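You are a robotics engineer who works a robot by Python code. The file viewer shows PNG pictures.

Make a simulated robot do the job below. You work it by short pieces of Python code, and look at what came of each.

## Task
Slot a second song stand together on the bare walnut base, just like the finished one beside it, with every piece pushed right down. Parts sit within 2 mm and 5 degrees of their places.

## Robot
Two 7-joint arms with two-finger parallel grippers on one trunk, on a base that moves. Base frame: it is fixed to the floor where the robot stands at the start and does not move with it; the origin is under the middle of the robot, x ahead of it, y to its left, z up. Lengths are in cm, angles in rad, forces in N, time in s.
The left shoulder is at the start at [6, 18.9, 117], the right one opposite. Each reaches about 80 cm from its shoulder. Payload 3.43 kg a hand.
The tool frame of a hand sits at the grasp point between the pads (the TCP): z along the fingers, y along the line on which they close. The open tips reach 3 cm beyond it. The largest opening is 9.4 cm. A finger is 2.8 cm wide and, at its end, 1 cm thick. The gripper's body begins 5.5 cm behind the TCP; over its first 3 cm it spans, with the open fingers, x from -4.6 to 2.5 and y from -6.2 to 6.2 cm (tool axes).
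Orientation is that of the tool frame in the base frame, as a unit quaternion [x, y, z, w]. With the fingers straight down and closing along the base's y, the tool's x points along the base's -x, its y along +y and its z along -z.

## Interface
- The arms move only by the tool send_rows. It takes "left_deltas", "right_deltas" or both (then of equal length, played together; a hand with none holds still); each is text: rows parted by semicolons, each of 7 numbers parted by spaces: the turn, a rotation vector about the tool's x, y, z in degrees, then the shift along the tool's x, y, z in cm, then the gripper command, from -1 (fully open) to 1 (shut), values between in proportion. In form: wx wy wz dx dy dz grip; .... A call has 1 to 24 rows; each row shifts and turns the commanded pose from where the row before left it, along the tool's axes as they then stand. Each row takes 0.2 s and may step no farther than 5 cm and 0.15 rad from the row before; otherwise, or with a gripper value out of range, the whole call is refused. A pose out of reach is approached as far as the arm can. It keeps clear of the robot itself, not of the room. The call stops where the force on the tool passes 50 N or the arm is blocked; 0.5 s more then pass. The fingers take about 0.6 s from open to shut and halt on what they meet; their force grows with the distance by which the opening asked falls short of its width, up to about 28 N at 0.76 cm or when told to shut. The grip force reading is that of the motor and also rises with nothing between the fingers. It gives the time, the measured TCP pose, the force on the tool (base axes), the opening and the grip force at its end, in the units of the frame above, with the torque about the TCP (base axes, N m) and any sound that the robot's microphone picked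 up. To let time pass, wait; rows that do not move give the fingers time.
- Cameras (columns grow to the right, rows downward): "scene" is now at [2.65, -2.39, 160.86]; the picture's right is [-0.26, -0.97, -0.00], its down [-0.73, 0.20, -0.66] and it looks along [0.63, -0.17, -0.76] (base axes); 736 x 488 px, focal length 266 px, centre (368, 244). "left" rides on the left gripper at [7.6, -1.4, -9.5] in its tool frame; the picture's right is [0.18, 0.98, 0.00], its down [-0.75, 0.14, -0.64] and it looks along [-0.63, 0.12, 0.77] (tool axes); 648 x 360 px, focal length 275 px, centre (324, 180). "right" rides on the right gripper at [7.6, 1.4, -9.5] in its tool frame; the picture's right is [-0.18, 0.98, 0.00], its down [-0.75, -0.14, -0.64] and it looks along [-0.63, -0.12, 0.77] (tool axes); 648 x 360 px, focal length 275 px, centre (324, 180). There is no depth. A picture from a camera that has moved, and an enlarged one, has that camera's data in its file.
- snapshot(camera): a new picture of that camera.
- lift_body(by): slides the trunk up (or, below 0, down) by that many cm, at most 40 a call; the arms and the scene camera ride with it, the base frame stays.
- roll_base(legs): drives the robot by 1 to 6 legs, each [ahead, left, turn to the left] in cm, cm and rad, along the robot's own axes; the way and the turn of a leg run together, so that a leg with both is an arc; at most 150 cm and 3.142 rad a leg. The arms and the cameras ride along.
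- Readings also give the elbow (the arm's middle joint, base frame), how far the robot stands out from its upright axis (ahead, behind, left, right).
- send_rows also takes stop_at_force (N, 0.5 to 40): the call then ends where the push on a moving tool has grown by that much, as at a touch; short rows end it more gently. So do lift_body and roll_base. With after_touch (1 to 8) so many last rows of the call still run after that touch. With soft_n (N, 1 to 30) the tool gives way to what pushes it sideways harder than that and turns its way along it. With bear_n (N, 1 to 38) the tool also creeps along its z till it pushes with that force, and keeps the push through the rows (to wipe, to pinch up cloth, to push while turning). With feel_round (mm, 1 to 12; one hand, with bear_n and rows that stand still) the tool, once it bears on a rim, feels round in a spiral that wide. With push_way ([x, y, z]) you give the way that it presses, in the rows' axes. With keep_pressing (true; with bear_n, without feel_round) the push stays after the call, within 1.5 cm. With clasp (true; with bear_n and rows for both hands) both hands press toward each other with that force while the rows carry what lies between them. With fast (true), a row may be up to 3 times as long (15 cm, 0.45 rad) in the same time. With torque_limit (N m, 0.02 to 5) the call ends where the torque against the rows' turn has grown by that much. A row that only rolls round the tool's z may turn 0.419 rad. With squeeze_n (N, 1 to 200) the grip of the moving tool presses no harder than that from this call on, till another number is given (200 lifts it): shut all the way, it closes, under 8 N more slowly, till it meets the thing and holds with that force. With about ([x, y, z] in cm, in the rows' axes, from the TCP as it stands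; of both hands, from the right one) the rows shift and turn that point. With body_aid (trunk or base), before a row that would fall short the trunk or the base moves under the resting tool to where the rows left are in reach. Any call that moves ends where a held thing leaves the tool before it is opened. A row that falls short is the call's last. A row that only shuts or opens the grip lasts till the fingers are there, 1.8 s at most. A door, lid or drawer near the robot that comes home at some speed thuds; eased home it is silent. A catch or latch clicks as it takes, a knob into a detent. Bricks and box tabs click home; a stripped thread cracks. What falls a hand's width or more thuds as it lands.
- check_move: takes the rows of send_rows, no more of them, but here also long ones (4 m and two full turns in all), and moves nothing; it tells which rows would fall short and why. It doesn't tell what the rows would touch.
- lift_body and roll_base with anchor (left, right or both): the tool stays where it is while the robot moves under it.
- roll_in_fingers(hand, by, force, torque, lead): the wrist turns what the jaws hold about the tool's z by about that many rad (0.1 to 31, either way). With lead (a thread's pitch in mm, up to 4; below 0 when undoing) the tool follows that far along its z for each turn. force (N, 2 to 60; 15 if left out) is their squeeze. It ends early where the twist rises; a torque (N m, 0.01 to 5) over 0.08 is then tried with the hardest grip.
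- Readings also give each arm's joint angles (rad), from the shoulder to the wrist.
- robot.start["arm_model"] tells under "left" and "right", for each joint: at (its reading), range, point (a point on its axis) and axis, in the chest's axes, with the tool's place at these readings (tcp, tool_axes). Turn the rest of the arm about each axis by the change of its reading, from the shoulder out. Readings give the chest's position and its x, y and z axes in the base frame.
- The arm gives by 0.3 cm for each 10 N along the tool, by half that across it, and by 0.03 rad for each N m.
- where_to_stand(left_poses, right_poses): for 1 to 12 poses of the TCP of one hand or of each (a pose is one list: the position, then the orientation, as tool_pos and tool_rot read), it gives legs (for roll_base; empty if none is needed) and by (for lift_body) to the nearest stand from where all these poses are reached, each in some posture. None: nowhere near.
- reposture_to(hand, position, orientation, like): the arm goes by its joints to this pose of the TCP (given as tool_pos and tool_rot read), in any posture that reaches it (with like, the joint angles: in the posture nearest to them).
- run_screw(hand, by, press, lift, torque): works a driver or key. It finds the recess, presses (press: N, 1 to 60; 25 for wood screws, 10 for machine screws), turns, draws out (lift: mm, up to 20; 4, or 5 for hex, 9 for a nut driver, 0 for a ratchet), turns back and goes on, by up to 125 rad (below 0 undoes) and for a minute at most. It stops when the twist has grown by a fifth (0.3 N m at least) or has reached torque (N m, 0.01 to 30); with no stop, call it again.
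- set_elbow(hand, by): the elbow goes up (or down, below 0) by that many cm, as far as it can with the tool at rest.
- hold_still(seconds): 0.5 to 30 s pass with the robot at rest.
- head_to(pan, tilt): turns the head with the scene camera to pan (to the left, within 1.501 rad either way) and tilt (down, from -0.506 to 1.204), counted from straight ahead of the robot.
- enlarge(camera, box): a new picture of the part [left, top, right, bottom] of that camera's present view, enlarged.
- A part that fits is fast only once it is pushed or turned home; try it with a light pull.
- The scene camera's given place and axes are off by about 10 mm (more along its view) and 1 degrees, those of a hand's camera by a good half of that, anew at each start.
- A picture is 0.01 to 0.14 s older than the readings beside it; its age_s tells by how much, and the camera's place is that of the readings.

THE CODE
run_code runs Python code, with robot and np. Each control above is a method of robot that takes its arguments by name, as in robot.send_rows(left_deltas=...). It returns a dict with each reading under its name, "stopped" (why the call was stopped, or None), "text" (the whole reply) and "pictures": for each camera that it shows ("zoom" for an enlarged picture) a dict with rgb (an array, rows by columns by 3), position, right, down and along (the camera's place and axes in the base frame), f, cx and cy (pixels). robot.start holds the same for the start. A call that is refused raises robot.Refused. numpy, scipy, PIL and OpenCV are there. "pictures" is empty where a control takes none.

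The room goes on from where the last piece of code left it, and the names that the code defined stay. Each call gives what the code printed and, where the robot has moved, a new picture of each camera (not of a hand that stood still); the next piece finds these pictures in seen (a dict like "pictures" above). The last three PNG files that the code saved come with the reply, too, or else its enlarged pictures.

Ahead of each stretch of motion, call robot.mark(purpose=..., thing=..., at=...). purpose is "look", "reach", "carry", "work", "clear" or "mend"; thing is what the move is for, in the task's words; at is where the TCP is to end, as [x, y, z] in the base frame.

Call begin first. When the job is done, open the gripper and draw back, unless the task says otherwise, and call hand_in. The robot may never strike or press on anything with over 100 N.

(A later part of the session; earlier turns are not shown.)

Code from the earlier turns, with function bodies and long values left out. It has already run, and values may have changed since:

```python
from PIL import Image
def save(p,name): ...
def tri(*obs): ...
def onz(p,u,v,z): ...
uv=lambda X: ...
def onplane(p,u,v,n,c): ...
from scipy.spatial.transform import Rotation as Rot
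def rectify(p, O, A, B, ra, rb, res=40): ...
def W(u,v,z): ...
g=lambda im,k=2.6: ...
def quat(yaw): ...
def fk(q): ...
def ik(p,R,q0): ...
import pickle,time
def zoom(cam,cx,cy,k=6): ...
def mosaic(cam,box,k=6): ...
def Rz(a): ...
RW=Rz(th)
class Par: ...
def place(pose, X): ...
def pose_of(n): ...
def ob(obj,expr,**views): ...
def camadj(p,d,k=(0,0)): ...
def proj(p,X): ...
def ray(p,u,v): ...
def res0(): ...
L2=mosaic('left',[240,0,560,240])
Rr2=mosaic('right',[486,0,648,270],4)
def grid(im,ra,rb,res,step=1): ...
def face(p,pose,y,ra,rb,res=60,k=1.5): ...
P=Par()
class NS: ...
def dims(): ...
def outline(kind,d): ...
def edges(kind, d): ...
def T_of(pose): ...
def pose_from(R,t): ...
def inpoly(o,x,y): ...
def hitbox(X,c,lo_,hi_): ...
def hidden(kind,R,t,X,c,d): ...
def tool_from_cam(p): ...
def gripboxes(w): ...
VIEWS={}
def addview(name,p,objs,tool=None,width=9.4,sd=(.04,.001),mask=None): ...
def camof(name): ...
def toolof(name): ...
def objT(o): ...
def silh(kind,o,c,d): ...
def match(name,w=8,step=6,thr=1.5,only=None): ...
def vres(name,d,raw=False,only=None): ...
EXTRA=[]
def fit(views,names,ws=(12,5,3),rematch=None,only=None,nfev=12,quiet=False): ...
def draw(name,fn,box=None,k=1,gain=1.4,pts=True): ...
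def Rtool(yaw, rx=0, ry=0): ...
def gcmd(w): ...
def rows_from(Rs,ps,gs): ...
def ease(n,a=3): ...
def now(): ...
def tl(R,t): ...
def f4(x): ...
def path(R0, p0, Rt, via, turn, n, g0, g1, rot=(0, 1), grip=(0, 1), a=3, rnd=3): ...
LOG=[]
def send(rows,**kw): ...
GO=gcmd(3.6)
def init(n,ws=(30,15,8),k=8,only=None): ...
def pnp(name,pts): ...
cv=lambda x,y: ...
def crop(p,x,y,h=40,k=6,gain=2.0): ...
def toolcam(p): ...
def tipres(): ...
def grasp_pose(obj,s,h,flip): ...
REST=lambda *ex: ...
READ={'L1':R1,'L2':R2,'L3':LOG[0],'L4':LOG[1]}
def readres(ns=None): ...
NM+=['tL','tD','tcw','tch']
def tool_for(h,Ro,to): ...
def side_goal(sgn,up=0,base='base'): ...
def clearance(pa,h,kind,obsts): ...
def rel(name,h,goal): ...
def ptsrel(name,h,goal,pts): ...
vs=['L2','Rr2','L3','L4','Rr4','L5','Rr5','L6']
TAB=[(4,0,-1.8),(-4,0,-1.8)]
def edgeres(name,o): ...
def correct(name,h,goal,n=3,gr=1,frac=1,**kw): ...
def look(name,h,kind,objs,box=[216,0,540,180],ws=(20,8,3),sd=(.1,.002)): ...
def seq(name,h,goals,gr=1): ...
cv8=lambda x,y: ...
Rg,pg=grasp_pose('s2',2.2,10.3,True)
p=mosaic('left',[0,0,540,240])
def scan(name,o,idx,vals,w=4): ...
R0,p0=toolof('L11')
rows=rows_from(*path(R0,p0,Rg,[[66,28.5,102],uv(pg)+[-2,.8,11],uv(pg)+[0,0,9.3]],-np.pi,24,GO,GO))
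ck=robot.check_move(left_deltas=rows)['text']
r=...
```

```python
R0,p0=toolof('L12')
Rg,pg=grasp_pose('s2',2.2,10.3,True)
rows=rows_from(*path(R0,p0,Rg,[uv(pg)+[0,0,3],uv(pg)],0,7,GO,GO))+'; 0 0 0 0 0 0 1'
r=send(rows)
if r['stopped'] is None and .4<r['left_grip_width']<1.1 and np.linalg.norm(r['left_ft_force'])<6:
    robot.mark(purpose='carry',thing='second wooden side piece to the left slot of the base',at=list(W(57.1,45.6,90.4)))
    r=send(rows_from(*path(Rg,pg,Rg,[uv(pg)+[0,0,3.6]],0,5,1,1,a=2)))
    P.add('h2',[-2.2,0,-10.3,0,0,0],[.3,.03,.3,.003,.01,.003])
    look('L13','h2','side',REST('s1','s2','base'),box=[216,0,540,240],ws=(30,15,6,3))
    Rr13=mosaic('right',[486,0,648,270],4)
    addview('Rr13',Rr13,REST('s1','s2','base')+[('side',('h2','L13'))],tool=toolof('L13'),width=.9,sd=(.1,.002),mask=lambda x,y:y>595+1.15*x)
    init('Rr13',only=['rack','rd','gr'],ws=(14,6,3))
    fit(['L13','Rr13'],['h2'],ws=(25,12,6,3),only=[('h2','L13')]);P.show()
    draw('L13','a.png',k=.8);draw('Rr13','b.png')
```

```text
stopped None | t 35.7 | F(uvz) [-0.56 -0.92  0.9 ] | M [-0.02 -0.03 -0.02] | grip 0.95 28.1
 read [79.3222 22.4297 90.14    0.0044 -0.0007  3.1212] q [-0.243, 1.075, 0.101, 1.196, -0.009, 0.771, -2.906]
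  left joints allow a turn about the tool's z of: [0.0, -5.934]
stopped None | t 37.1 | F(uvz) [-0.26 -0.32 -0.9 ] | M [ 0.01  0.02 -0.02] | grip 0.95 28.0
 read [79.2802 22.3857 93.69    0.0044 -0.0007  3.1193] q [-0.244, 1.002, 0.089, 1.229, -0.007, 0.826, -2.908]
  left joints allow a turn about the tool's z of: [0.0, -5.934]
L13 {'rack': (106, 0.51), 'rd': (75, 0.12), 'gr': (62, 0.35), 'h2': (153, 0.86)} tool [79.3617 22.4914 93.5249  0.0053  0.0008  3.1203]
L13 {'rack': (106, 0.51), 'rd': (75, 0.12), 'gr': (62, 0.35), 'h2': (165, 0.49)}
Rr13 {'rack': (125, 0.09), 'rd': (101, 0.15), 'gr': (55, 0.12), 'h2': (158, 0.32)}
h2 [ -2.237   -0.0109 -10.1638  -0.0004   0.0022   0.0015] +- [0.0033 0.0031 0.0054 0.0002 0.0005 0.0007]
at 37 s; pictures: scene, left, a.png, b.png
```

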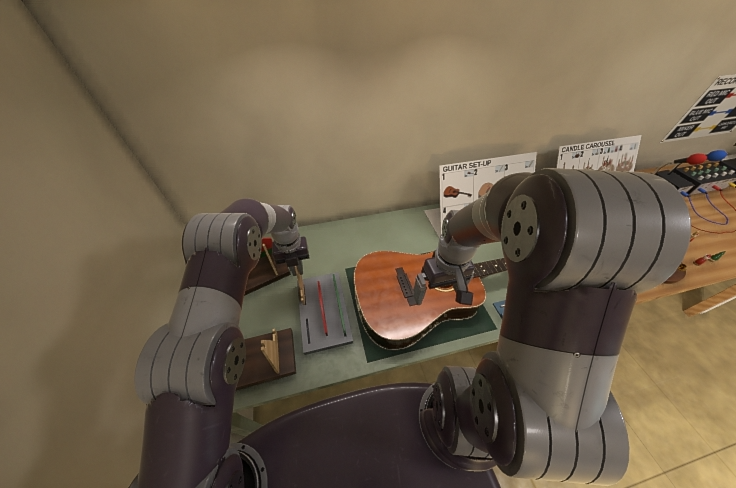

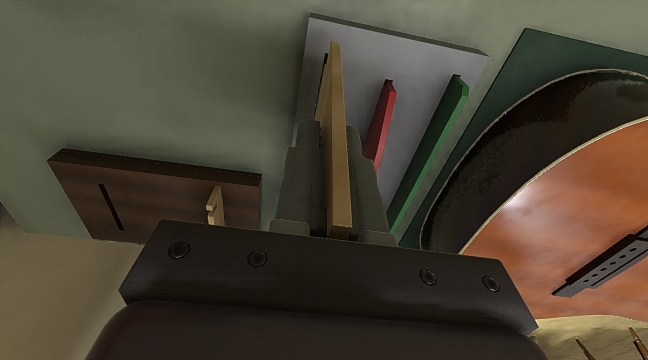

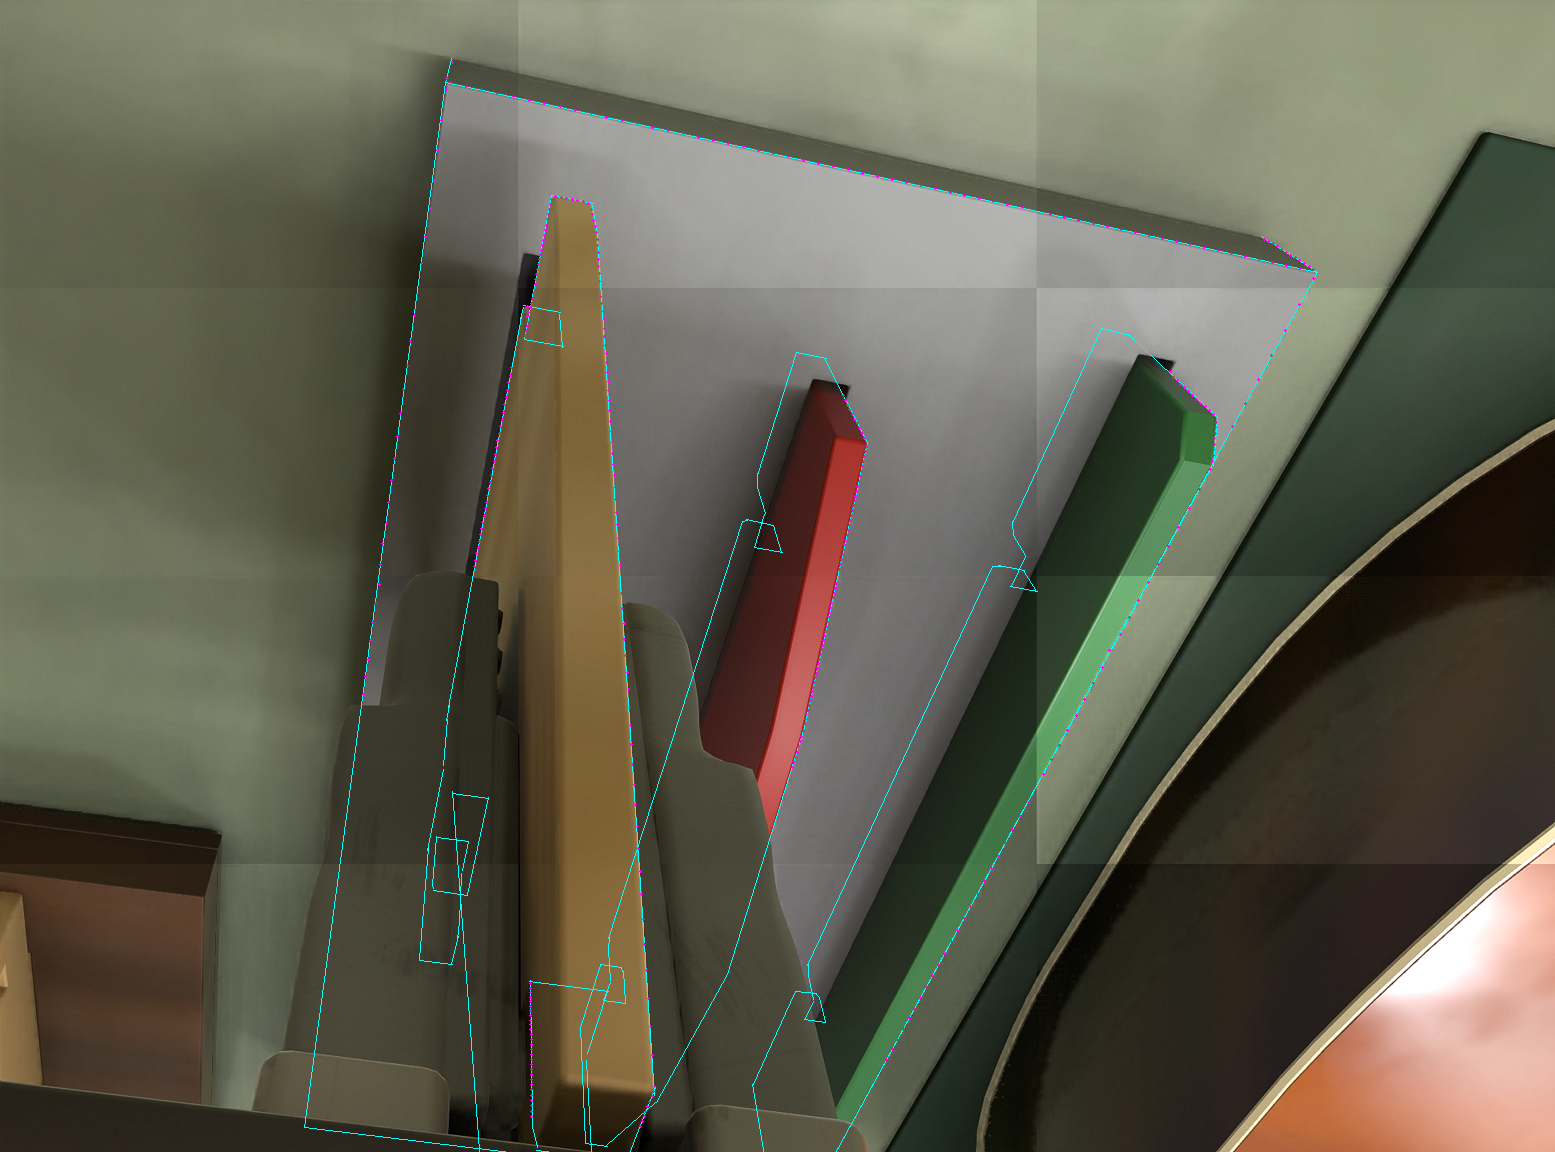

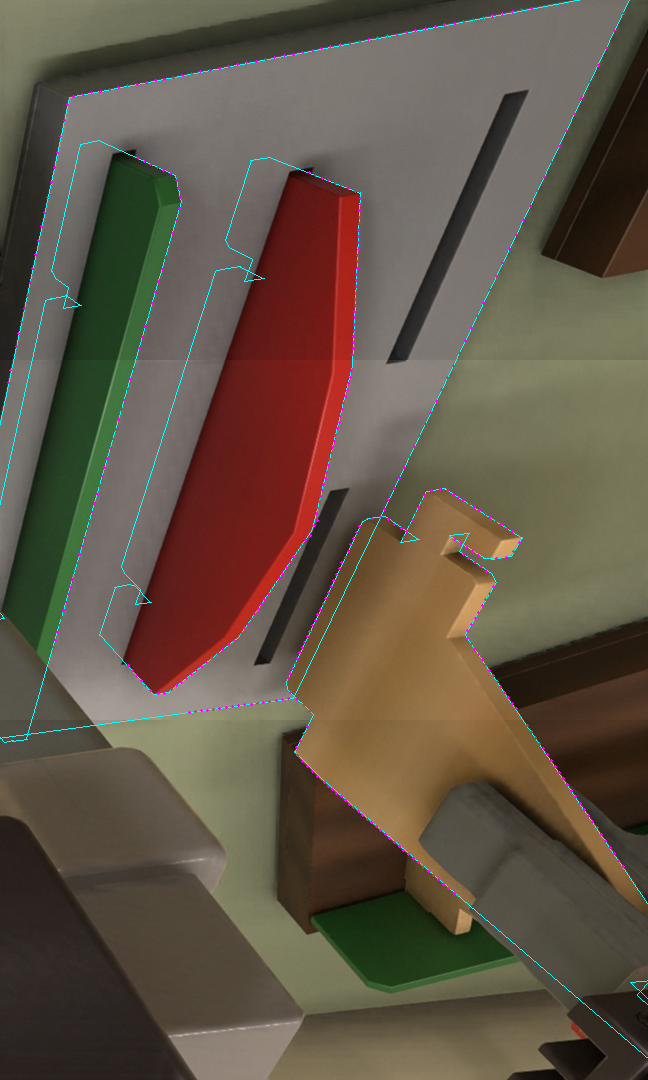

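```python
EXTRA[:]=[tipres,lambda:readres(vs)]
vs=['L2','Rr2','L3','L4','L5','Rr5','L6','L11','L12','L13','Rr13']
t0=time.time()
fit(vs,NM+['h1','h2','A']+['n_'+n for n in vs],ws=(3,),rematch=['L11','L12','L13','Rr13'],nfev=6);P.show(['cl','zt','base','rack','h1','h2','A','rd','gr','t','sv','sw','su','bu','bv','tL','tD','H','nG','nR','hS','L']);print(time.time()-t0)
for n in vs:
    if n in READ:print(n,f4(tl(*toolof(n))[:3]-uv(np.array(READ[n]['left_tool_pos']))),f4(tl(*toolof(n))-tl(*tool_from_cam(VIEWS[n]['p']))))
EXTRA[:]=[]
Rg,pg=tool_for('h2',*side_goal(1,1.8+.9));print(f4(tl(Rg,pg)))
R0,p0=toolof('L13')
pa=path(R0,p0,Rg,[[77.5,25,98],[72,36,98],[66,44,97.5],[58.5,45.5,96.5],uv(pg)+[0,0,1.5],uv(pg)],np.pi,24,1,1,rnd=4)
rows=rows_from(*pa)
clearance(pa,'h2','side',REST('s1','s2')+[('side','A')])
print(robot.check_move(left_deltas=rows)['text'])
```

```text
L2 {'base': (314, 0.12), 'rack': (130, 0.4), 's1': (140, 0.39), 's2': (160, 0.26), 'rd': (128, 0.15), 'gr': (61, 0.2)}
Rr2 {'base': (3, 1.16), 'rack': (83, 0.13), 's1': (100, 0.25), 's2': (160, 0.2), 'rd': (102, 0.18), 'gr': (56, 0.13)}
L3 {'base': (439, 0.23), 'rack': (108, 0.22), 's1': (208, 0.25), 's2': (52, 0.38), 'rd': (125, 0.19), 'gr': (56, 0.48)}
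L4 {'base': (341, 0.24), 'rack': (24, 0.98), 'rd': (121, 0.41), 'gr': (30, 0.24), 'h1': (89, 0.47), 's2': (60, 0.26)}
L5 {'base': (419, 0.4), 'rack': (47, 0.34), 'rd': (139, 0.39), 'gr': (56, 0.42), 's2': (40, 0.11), 'h1': (122, 0.24)}
Rr5 {'rack': (51, 0.17), 's2': (83, 0.2), 'rd': (128, 0.32), 'h1': (144, 0.17)}
L6 {'base': (351, 0.28), 'rack': (59, 0.16), 'rd': (89, 0.33), 'h1': (123, 0.27)}
L11 {'rack': (140, 0.15), 'rd': (152, 0.24), 'gr': (91, 0.22), 'base': (330, 0.23), 'A': (180, 0.55), 's2': (49, 0.22)}
L12 {'rack': (162, 0.17), 's2': (184, 0.34), 'rd': (95, 0.06), 'gr': (42, 0.28)}
L13 {'rack': (106, 0.24), 'rd': (75, 0.14), 'gr': (62, 0.23), 'h2': (166, 0.2)}
Rr13 {'rack': (125, 0.14), 'rd': (101, 0.2), 'gr': (55, 0.19), 'h2': (158, 0.21)}
cl [-0.1309 -0.0728 -1.0483  0.0036  0.0053 -0.0026] +- [0.0196 0.0357 0.0699 0.0006 0.001  0.0009]
zt [80.2825] +- [0.0702]
base [59.3537 38.9237  0.0039] +- [0.034  0.0386 0.0013]
rack [70.3961 17.1784 79.8761  0.      0.     -0.0204] +- [0.0298 0.0299 0.0704 0.0001 0.0001 0.0013]
h1 [ -2.1425   0.004  -10.0658   0.0009   0.0045  -0.0019] +- [0.0247 0.0135 0.0637 0.0007 0.0012 0.0014]
h2 [ -2.2089  -0.0053 -10.1184  -0.       0.0025   0.0005] +- [0.0251 0.0135 0.0646 0.0006 0.0014 0.0014]
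A [59.4284 32.3869 80.2665 -0.0008  0.0015 -3.1377] +- [0.0315 0.0312 0.0741 0.0005 0.0012 0.0014]
rd [70.3936 17.1732 77.9564 -0.0015 -0.0003 -0.0209] +- [0.0298 0.0303 0.4558 0.0009 0.0006 0.0013]
gr [70.2817 11.6186 77.9205 -0.0022 -0.0005 -0.0208] +- [0.0332 0.0374 0.6583 0.003  0.0006 0.0013]
t [0.2987] +- [0.0012]
sv [6.5568] +- [0.0122]
sw [0.3291] +- [0.0014]
su [4.0846] +- [0.0078]
bu [6.6457] +- [0.0124]
bv [11.0799] +- [0.0206]
tL [4.0328] +- [0.0086]
tD [1.7879] +- [0.0085]
H [15.1557] +- [0.031]
nG [-4.8562] +- [0.0093]
nR [3.4016] +- [0.0166]
hS [3.2289] +- [0.0123]
L [6.0507] +- [0.0113]
16.6532039642334
L2 [-0.0926 -0.0577  0.2352] [ 0.0203 -0.229   0.1094  0.0004  0.0013 -0.0006]
L3 [-0.0013  0.0153 -0.1152] [ 0.0303 -0.1396  0.077  -0.0027 -0.0019  0.0008]
L4 [ 0.0411  0.0532 -0.066 ] [-0.0696 -0.117  -0.0718  0.0003  0.0003  0.0011]
L5 [ 0.0557  0.0974 -0.0618] [-0.0028 -0.1423  0.025   0.0006  0.0006  0.0023]
L6 [-0.0854  0.1909  0.0039] [ 0.0731  0.0029 -0.0157 -0.0004 -0.0012 -0.0043]
L11 [-0.0331  0.16   -0.0455] [-0.139   0.1192  0.0383 -0.001  -0.0027  0.0016]
L12 [ 0.1712 -0.0233 -0.0102] [ 0.008   0.0244 -0.0365 -0.     -0.0005 -0.0005]
L13 [-0.0038  0.0805 -0.133 ] [ 0.1064 -0.0615  0.004  -0.0006 -0.0016 -0.0011]
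[57.1446 45.4677 93.1065 -0.      0.0025  0.0034]
base [7.9 8.  8.6 9.3 9.3 9.2 8.9 8.4 7.9 7.7 7.6 7.5 7.4 6.6 5.9 5.5 5.3 5.1 4.9 4.6 4.  3.3 2.2 1.3 0.9]
rack [ 1.8  2.1  2.9  4.2  5.1  5.8  6.2  6.2  6.4  6.7  7.3  8.1  9.1  9.9 11.  12.3 13.5 14.8 16.  17.  18.  19.  19.8 20.4 20.5]
rd [ 5.5  5.3  4.8  4.5  4.8  5.3  5.9  6.6  7.5  8.5  9.7 10.9 12.3 13.9 15.6 17.3 19.  20.5 22.  23.2 24.5 25.8 26.9 27.9 28.1]
gr [11.1 10.9 10.6 10.5 10.9 11.4 12.  12.7 13.6 14.6 15.7 17.  18.4 19.9 21.5 23.2 24.8 26.4 27.8 29.  30.2 31.4 32.5 33.4 33.6]
A [11.2 11.3 11.7 12.1 11.9 11.5 10.8  9.7  8.7  7.8  7.   6.4  6.   5.8  5.9  6.5  7.1  7.8  8.5  9.1  9.8 10.8 11.9 12.7 13.1]
every row is in reach
at 37 s; pictures: scene
```

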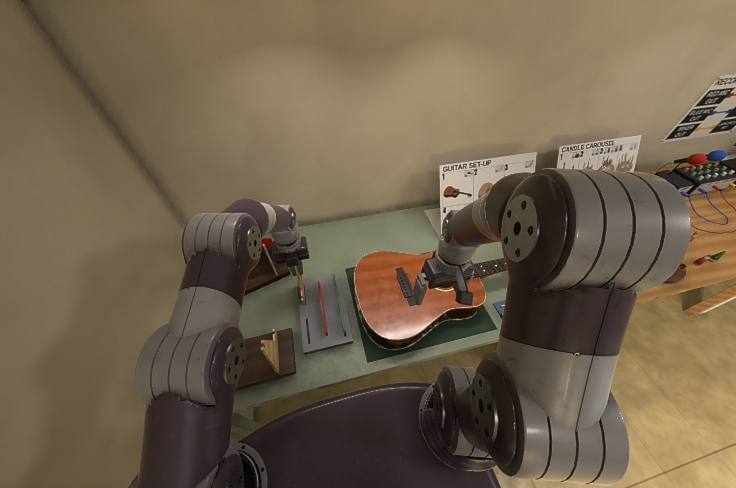

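```python
r=send(rows)
BA=[('base','base'),('side','A')]
look('L14','h2','side',BA,box=[0,0,432,240],ws=(30,15,6,3))
print(f4(rel('L14','h2',side_goal(1))));print(f4(ptsrel('L14','h2',side_goal(1),TAB)))
edgeres('L14','base');edgeres('L14',('h2','L14'))
draw('L14','a.png',k=.7)
```

```text
stopped None | t 43.0 | F(uvz) [ 0.18  0.26 -0.8 ] | M [0.02 0.02 0.  ] | grip 0.95 28.0
 read [57.0341 45.486  93.22   -0.0038  0.0051  0.0012] q [0.372, 0.429, 0.433, 2.091, 0.021, 0.194, -0.382]
  left joints allow a turn about the tool's z of: [2.618, -3.316]
L14 {'base': (161, 0.66), 'A': (173, 0.35), 'h2': (169, 0.53)} tool [56.8357 45.7691 93.0728 -0.0098  0.0018  0.0011]
[-0.3019  0.1969  2.6682 -0.0098 -0.0007 -0.0023]
[[-0.3006  0.1883  2.6656]
 [-0.3006  0.1703  2.671 ]]
base {0: (9, -1.42), 2: (31, 0.15), 4: (38, 0.74), 6: (36, 0.26), 7: (6, 0.2), 12: (38, 0.8), 15: (3, 2.32)}
('h2', 'L14') {3: (32, -0.16), 6: (28, 0.62), 11: (28, -0.79), 32: (5, -0.85), 33: (59, -0.19), 34: (9, 0.7), 55: (1, -0.28), 57: (7, -0.11)}
at 43 s; pictures: scene, left, a.png
```

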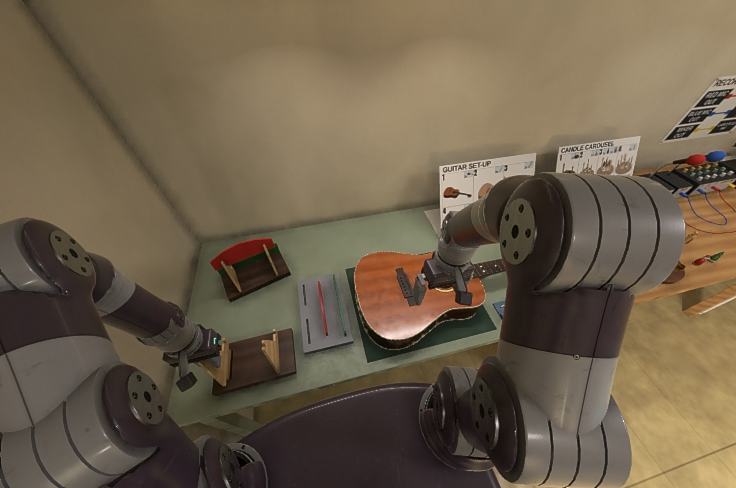

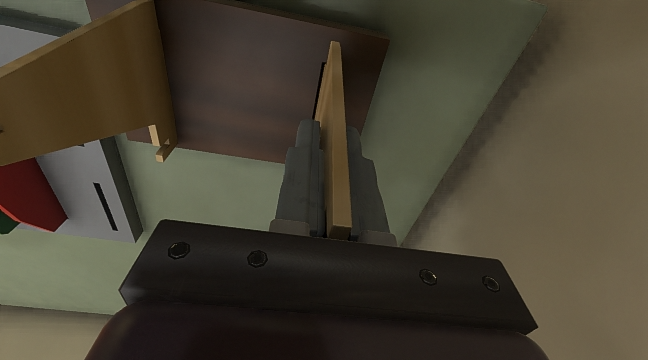

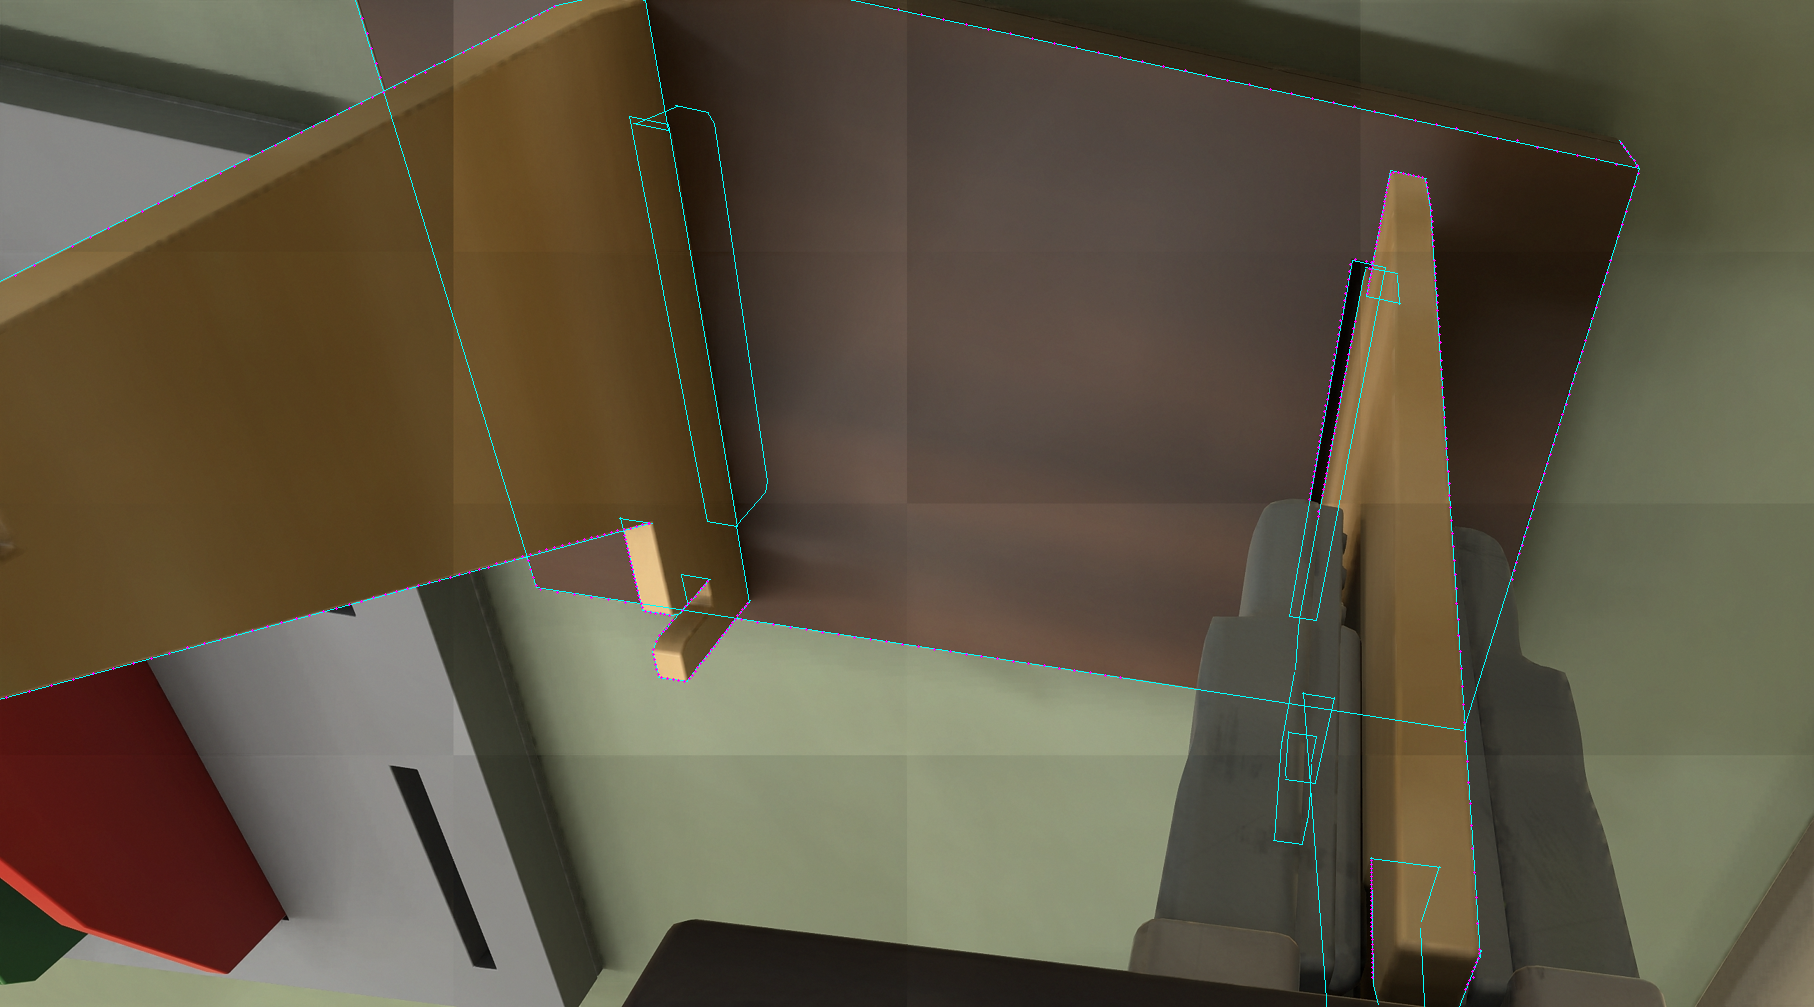

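```python
def bias(goal,d=(0,0,0),w=(0,0,0)):
    return Rot.from_rotvec(RW@np.array(w,float)).as_matrix()@goal[0],goal[1]+RW@np.array(d,float)
fit(['L14'],['h2'],ws=(3,),only=[('h2','L14')],quiet=True) if False else None
r=correct('L14','h2',bias(side_goal(1,1.8+.2),(-.04,.03,0),(-.003,0,-.002)))
look('L15','h2','side',BA,box=[0,0,432,240])
print(f4(rel('L15','h2',side_goal(1))));print(f4(ptsrel('L15','h2',side_goal(1),TAB)))
edgeres('L15','base');edgeres('L15',('h2','L15'))
draw('L15','a.png',box=(1796,200,2146,760),k=2.5,pts=False)
```

```text
stopped None | t 43.9 | F(uvz) [-0.7  0.1  0. ] | M [-0.01  0.03  0.01] | grip 0.95 27.9
 read [57.2262 45.3801 92.5     0.0032  0.0032  0.0012] q [0.356, 0.452, 0.44, 2.075, -0.019, 0.176, -0.33]
  left joints allow a turn about the tool's z of: [2.618, -3.316]
L15 {'base': (159, 0.68), 'A': (169, 0.36), 'h2': (171, 0.49)} tool [57.118  45.5839 92.3616 -0.0021  0.0009  0.0015]
[-0.0102  0.0906  1.9587 -0.0021 -0.0016 -0.0019]
[[-0.0074  0.0944  1.9523]
 [-0.0073  0.0792  1.9652]]
base {0: (9, -1.47), 2: (31, 0.25), 4: (41, 0.69), 6: (33, 0.41), 7: (7, 0.2), 12: (36, 0.78), 15: (2, 2.24)}
('h2', 'L15') {3: (32, -0.28), 6: (28, 0.48), 11: (29, -1.09), 32: (5, -0.6), 33: (59, -0.02), 34: (10, 1.07), 55: (1, -0.29), 57: (7, -0.14)}
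at 44 s; pictures: scene, left, a.png
```

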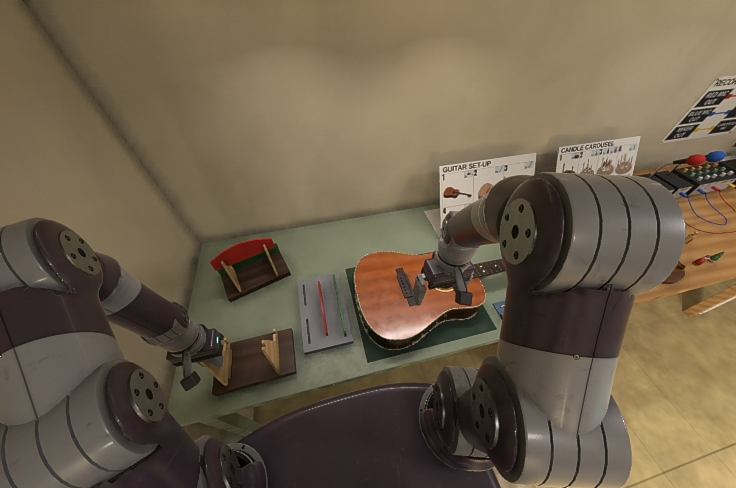

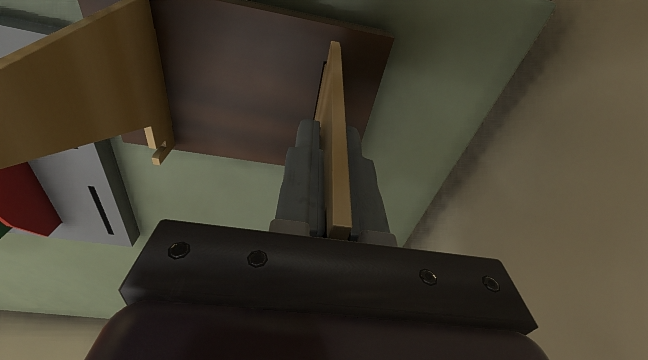

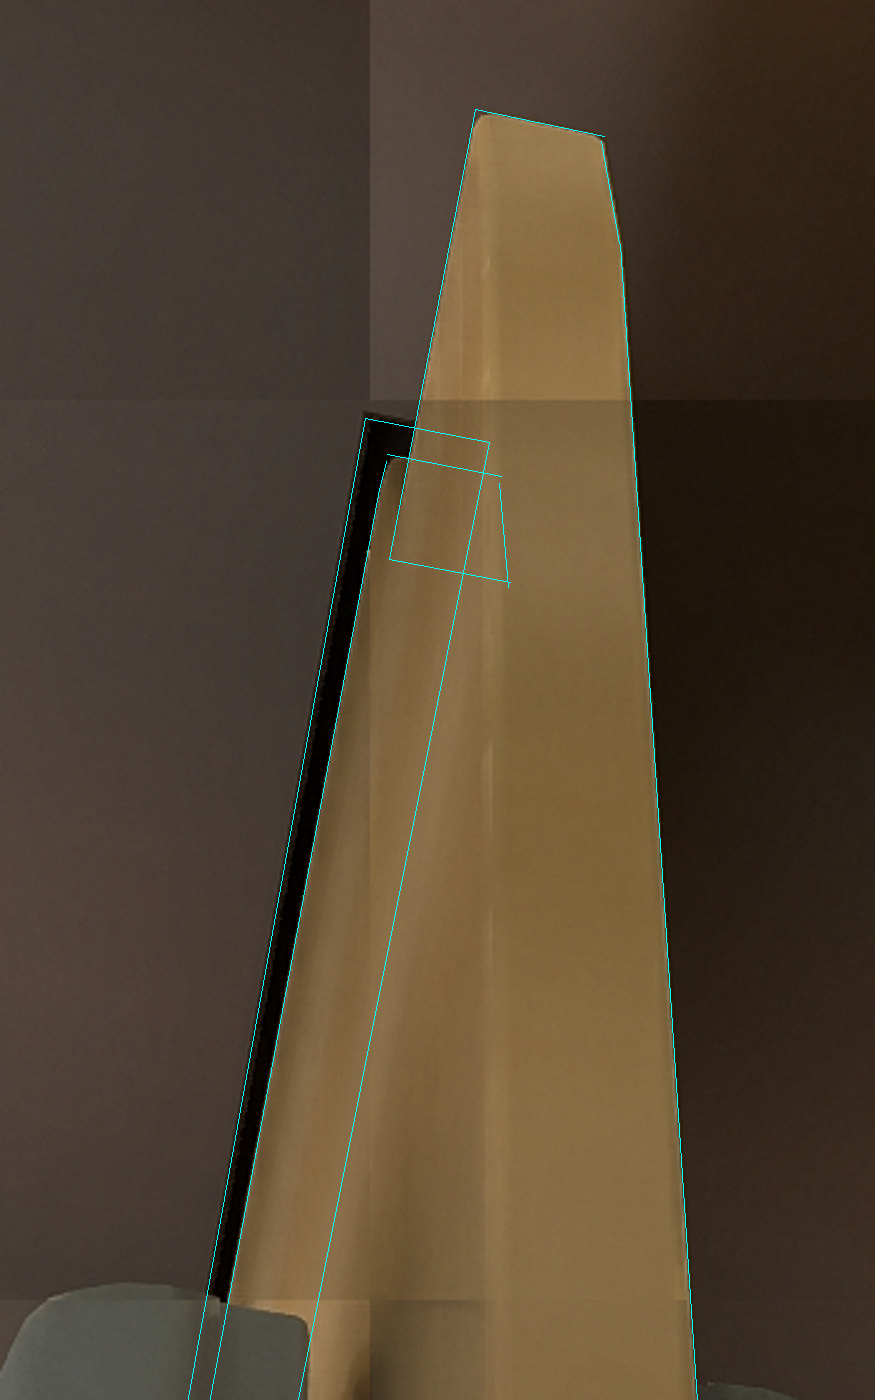

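```python
w_=(-.0021,-.0016,-.0019)
rows=seq('L15','h2',[bias(side_goal(1,z_),(0,0,0),w_) for z_ in (1.93,1.88,1.78,1.62,1.4,1.05,.65,.3,0,-.2,-.4)])
r=send(rows,stop_at_force=6)
P.add('B',pose_from(*side_goal(1,0)),[.3,.3,1,.02,.02,.02])
look('L16','h2','side',BA,box=[0,0,432,240]);print(f4(rel('L16','h2',side_goal(1))))
draw('L16','a.png',box=(1696,150,2296,1440),k=1.2)
```

```text
stopped stopped in row 5 (left hand): the force on the tool changed by as much as was asked; the commanded pose now lies on the row's line, as far along as the tool got | t 45.4 | F(uvz) [-0.1 -0.7  0.3] | M [ 0.01  0.02 -0.01] | grip 0.95 28.3
 read [57.2903 45.1781 92.27    0.0032  0.0032  0.0012] q [0.351, 0.456, 0.443, 2.073, -0.019, 0.169, -0.325]
  left joints allow a turn about the tool's z of: [2.618, -3.316]
  stopped in row 5 (left hand): the force on the tool changed by as much as was asked; the commanded pose now lies on the row's line, as far along as the tool got
L16 {'base': (124, 0.45), 'A': (167, 0.31), 'h2': (168, 0.47)} tool [57.1616 45.4047 92.1772 -0.0015  0.0006  0.0015]
[ 0.0361 -0.0829  1.7748 -0.0015 -0.0019 -0.0019]
at 45 s; pictures: scene, a.png
```

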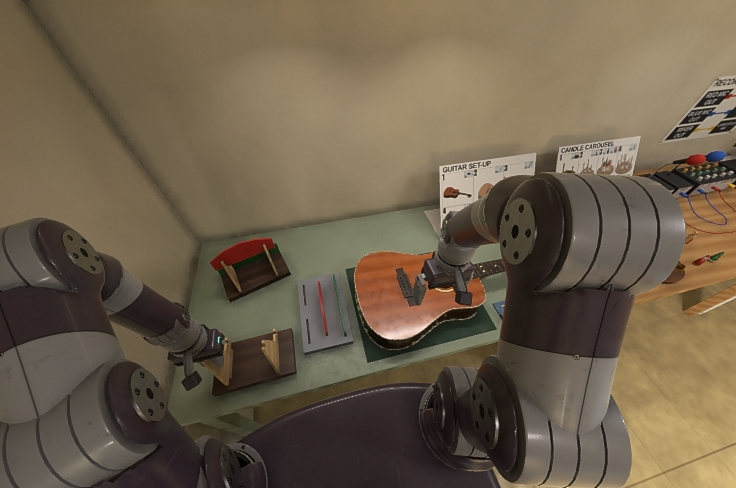

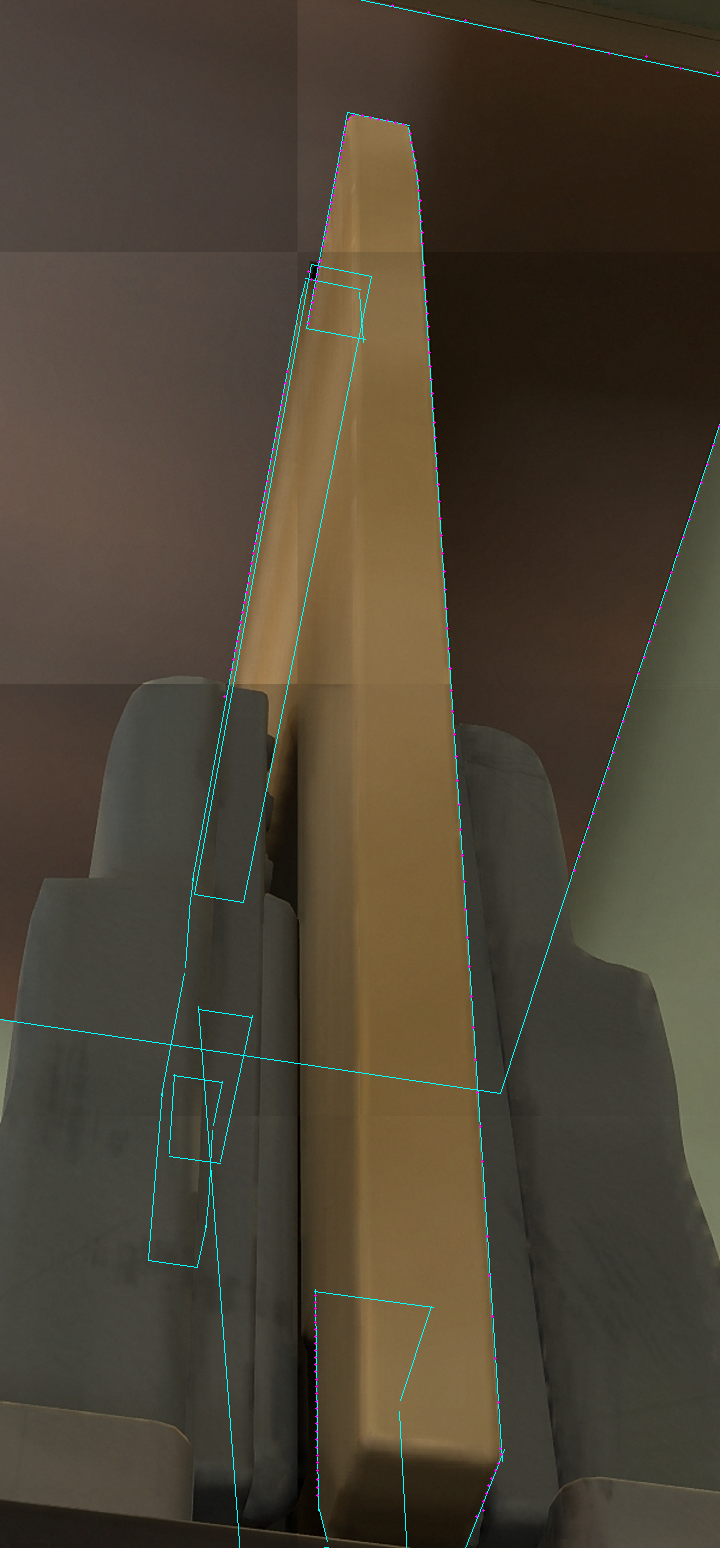

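```python
def steps(name,ds,gr=1):
    R0,_=toolof(name)
    return '; '.join('0 0 0 %.4f %.4f %.4f %g'%(*(R0.T@RW@np.array(d,float)),gr) for d in ds)
rows=steps('L16',[(-.02,.05,0),(-.02,.03,-.02),(0,.015,-.02),(0,.01,-.03),(0,.01,-.05),(0,0,-.1),(0,-.01,-.2),(0,-.015,-.35),(0,0,-.4),(0,0,-.35),(0,0,-.25),(0,0,-.2),(0,0,-.2),(0,0,-.2)])
r=send(rows,stop_at_force=6)
look('L17','h2','side',BA,box=[0,0,432,240]);print(f4(rel('L17','h2',side_goal(1))))
draw('L17','a.png',box=(1696,150,2296,1440),k=1.2)
```

```text
stopped stopped in row 14 (left hand): the force on the tool changed by as much as was asked; the commanded pose now lies on the row's line, as far along as the tool got | t 48.8 | F(uvz) [ 0.26 -0.18  0.1 ] | M [-0.11 -0.07  0.01] | grip 0.95 28.6
 read [57.1962 45.2701 90.45    0.0019  0.0006  0.0012] q [0.36, 0.504, 0.469, 2.047, -0.005, 0.122, -0.346]
  left joints allow a turn about the tool's z of: [2.793, -3.316]
  stopped in row 14 (left hand): the force on the tool changed by as much as was asked; the commanded pose now lies on the row's line, as far along as the tool got
L17 {'base': (150, 0.59), 'A': (156, 0.28), 'h2': (102, 0.99)} tool [57.075  45.5773 90.3518 -0.0055 -0.0022  0.0008]
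[-0.0217  0.0481 -0.0441 -0.0055 -0.0047 -0.0027]
at 49 s; pictures: scene, left, a.png
```

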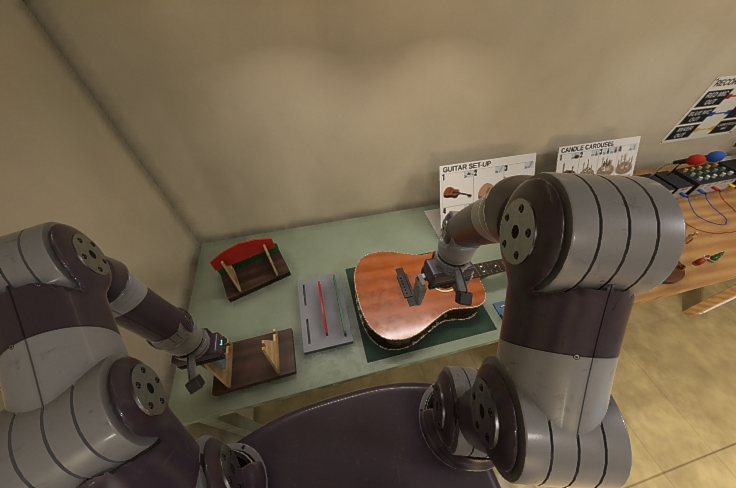

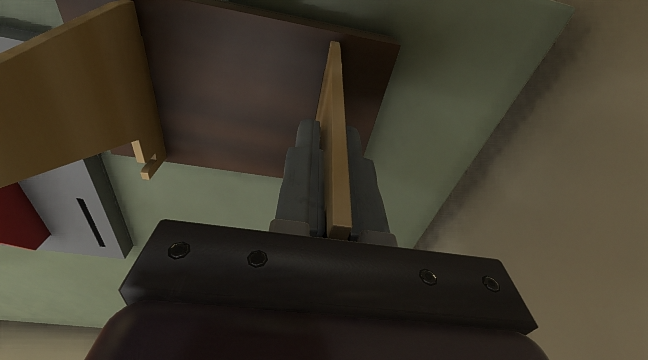

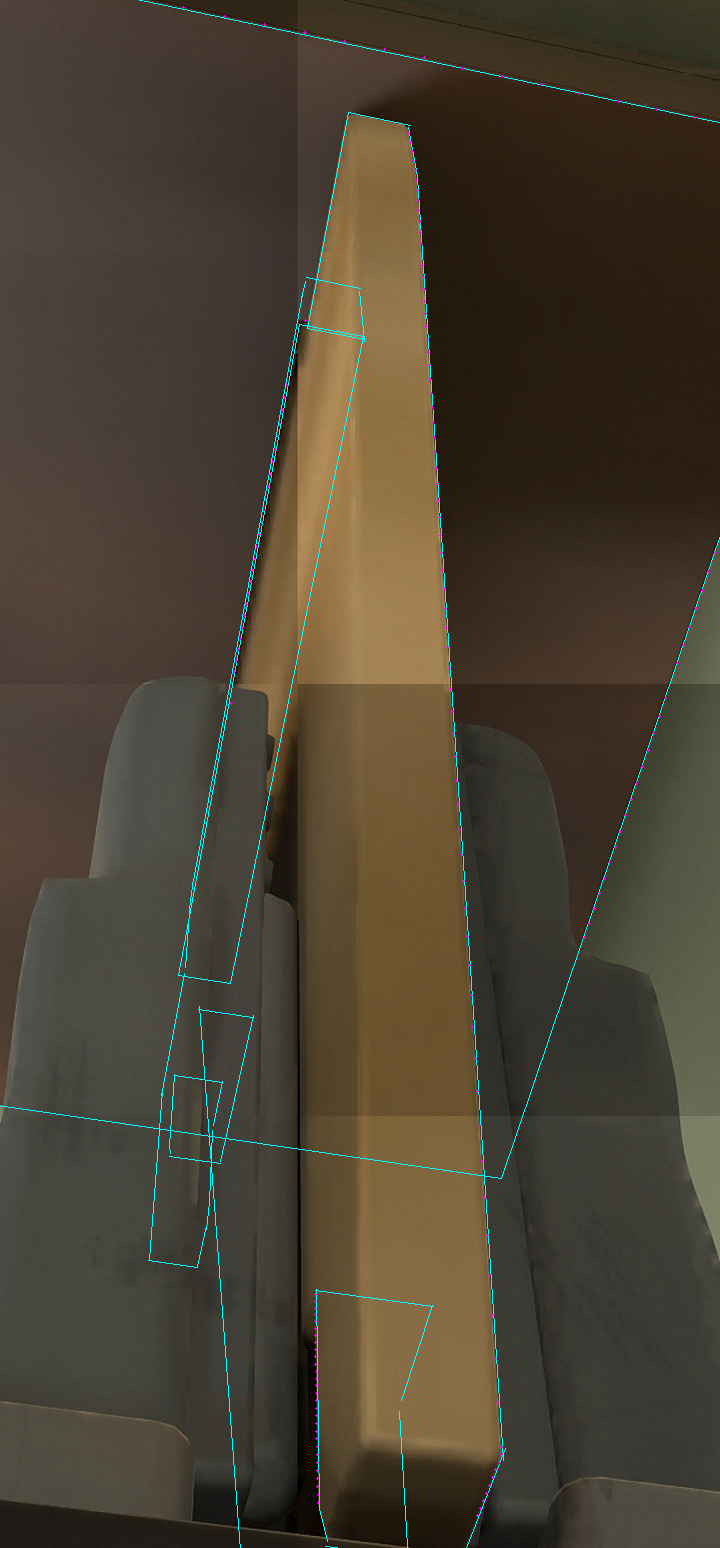

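```python
pl=camadj(dict(VIEWS['L12']['p'],f=275.03,cx=324,cy=180),P['cl']+P['n_L12'])
pr=camadj(dict(Rr2,f=275.03,cx=324,cy=180),P['cr']+P['n_Rr2'])
pl2=camadj(dict(L2,f=275.03,cx=324,cy=180),P['cl']+P['n_L2'])
for zg in (86,87,88,89,90):
    a=np.array([uv(onz(pl,*q,zg)) for q in [(560,84),(510,103),(470,145),(445,190),(429,238)]])
    b=np.array([uv(onz(pr,*q,zg)) for q in [(455,15),(474,42),(483,85),(482,115),(477,140)]])
    c=np.array([uv(onz(pl2,*q,zg)) for q in [(208,0),(211,40),(211,80),(206,120)]])
    print(zg,a[a[:,1].argmax()],b[b[:,1].argmax()],c[c[:,1].argmax()])
print(P['gr'][2]+P['gH'],P['rd'][2]+P['rA'],P['rack'][2])
S17=zoom('scene',200,350);Image.fromarray(g(S17['rgb'],1.4)).resize((1472,976),Image.BICUBIC).save('b.png')
```

```text
86 [75.62  6.63 86.  ] [65.16  6.17 86.  ] [66.95  5.8  86.  ]
87 [76.15  7.36 87.  ] [64.53  5.64 87.  ] [66.66  6.12 87.  ]
88 [76.67  8.08 88.  ] [63.9   5.11 88.  ] [66.37  6.45 88.  ]
89 [77.19  8.81 89.  ] [63.28  4.58 89.  ] [66.08  6.78 89.  ]
90 [77.72  9.54 90.  ] [62.65  4.05 90.  ] [65.79  7.11 90.  ]
82.71787452429443 85.3563805638243 79.87612777808731
at 49 s; pictures: b.png
```

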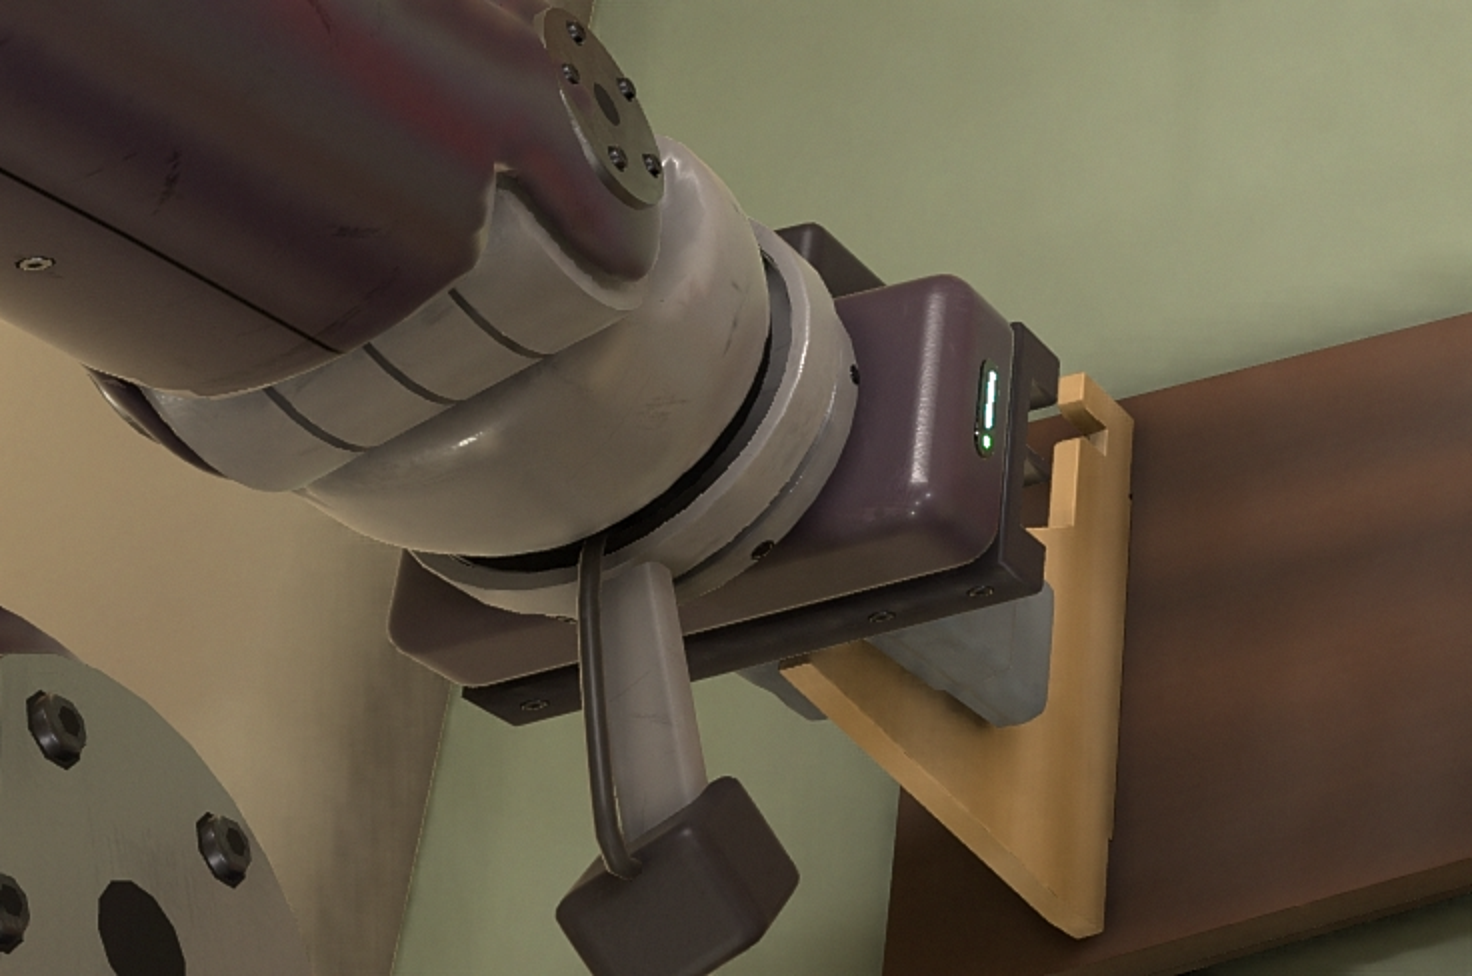

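```python
R0,p0=toolof('L17');G2=gcmd(2.8)
Rg,pg=grasp_pose('gr',-1.4,P['gH']+.65,False);print(uv(pg))
a0=uv(p0)
robot.mark(purpose='clear',thing='second side piece',at=list(np.r_[p0[:2],99.8]))
rows='0 0 0 0 0 0 %.3f; '%GO+rows_from(*path(R0,p0,R0,[np.r_[a0[:2],99.8]],0,5,GO,GO,a=2))
r=send(rows);p0=np.r_[p0[:2],99.8]
AB=[('base','base'),('side','A'),('side','B')]
look('L18',None,None,AB,box=[0,0,432,180],ws=(20,8,3))
fit(['L18'],['B','A','n_L18'],ws=(6,3));print(f4(P['B']-pose_from(*side_goal(1,0))),f4(P['A']-pose_from(*side_goal(-1,0))))
R0,p0=toolof('L18')
robot.mark(purpose='reach',thing='green front lip in the rack',at=list(pg))
pa=path(R0,p0,Rg,[[59.5,41,101],[63.5,29,100],uv(pg)+[-.5,1.5,10],uv(pg)+[0,0,4.5]],0,15,GO,G2,rnd=5)
print(np.array([uv(x) for x in pa[1]]).T)
rows=rows_from(*pa)
ck=robot.check_move(left_deltas=rows)['text'];print(ck)
if 'every row' in ck and abs(P['B'][2]-P['zt'])<.12:
    r=send(rows)
    look('L19',None,None,[('rack','rack'),('red','rd'),('green','gr')],box=[216,0,648,240],ws=(40,20,8,3))
    draw('L19','a.png',k=.7)
```

```text
[68.88 11.66 83.37]
stopped None | t 50.7 | F(uvz) [-0.82 -0.24  0.1 ] | M [-0.03  0.01  0.01] | grip 3.57 0.0
 read [57.3462 45.2201 99.98    0.0019  0.0006  0.0012] q [0.354, 0.258, 0.337, 2.142, -0.003, 0.403, -0.342]
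  left joints allow a turn about the tool's z of: [2.618, -3.316]
L18 {'base': (133, 0.36), 'A': (216, 0.95), 'B': (200, 0.54)} tool [57.3129 45.43   99.9883  0.0028  0.0006  0.0021]
L18 {'base': (134, 0.16), 'A': (216, 0.51), 'B': (199, 0.12)}
[-0.0191  0.0019  0.0027 -0.0001 -0.0009 -0.0009] [ 0.0678 -0.0289 -0.0626 -0.0017 -0.0005  0.0002]
[[ 57.32  57.62  58.4   59.49  60.67  61.75  62.8   63.8   64.76  65.69  66.61  67.5   68.19  68.66  68.82  68.88]
 [ 45.44  44.84  43.25  40.57  37.43  34.24  31.06  27.95  24.9   21.9   18.9   16.03  13.81  12.31  11.84  11.66]
 [100.02 100.15 100.5  100.66 100.67 100.44 100.04  99.32  98.28  97.03  95.77  94.38  92.39  90.25  88.52  87.87]]
every row is in reach
stopped None | t 54.8 | F(uvz) [0.  0.  0.3] | M [-0.01  0.03  0.  ] | grip 2.96 0.0
 read [68.89   11.4582 87.85    0.0044 -0.0007 -0.014 ] q [-0.534, 0.935, 0.253, 1.403, -0.005, 0.548, 0.532]
  left joints allow a turn about the tool's z of: [3.491, -2.443]
L19 {'rack': (60, 0.15), 'rd': (110, 0.42), 'gr': (43, 0.23)} tool [68.8077 11.3025 87.6467  0.0027 -0.0013 -0.0137]
at 55 s; pictures: scene, left, a.png
```

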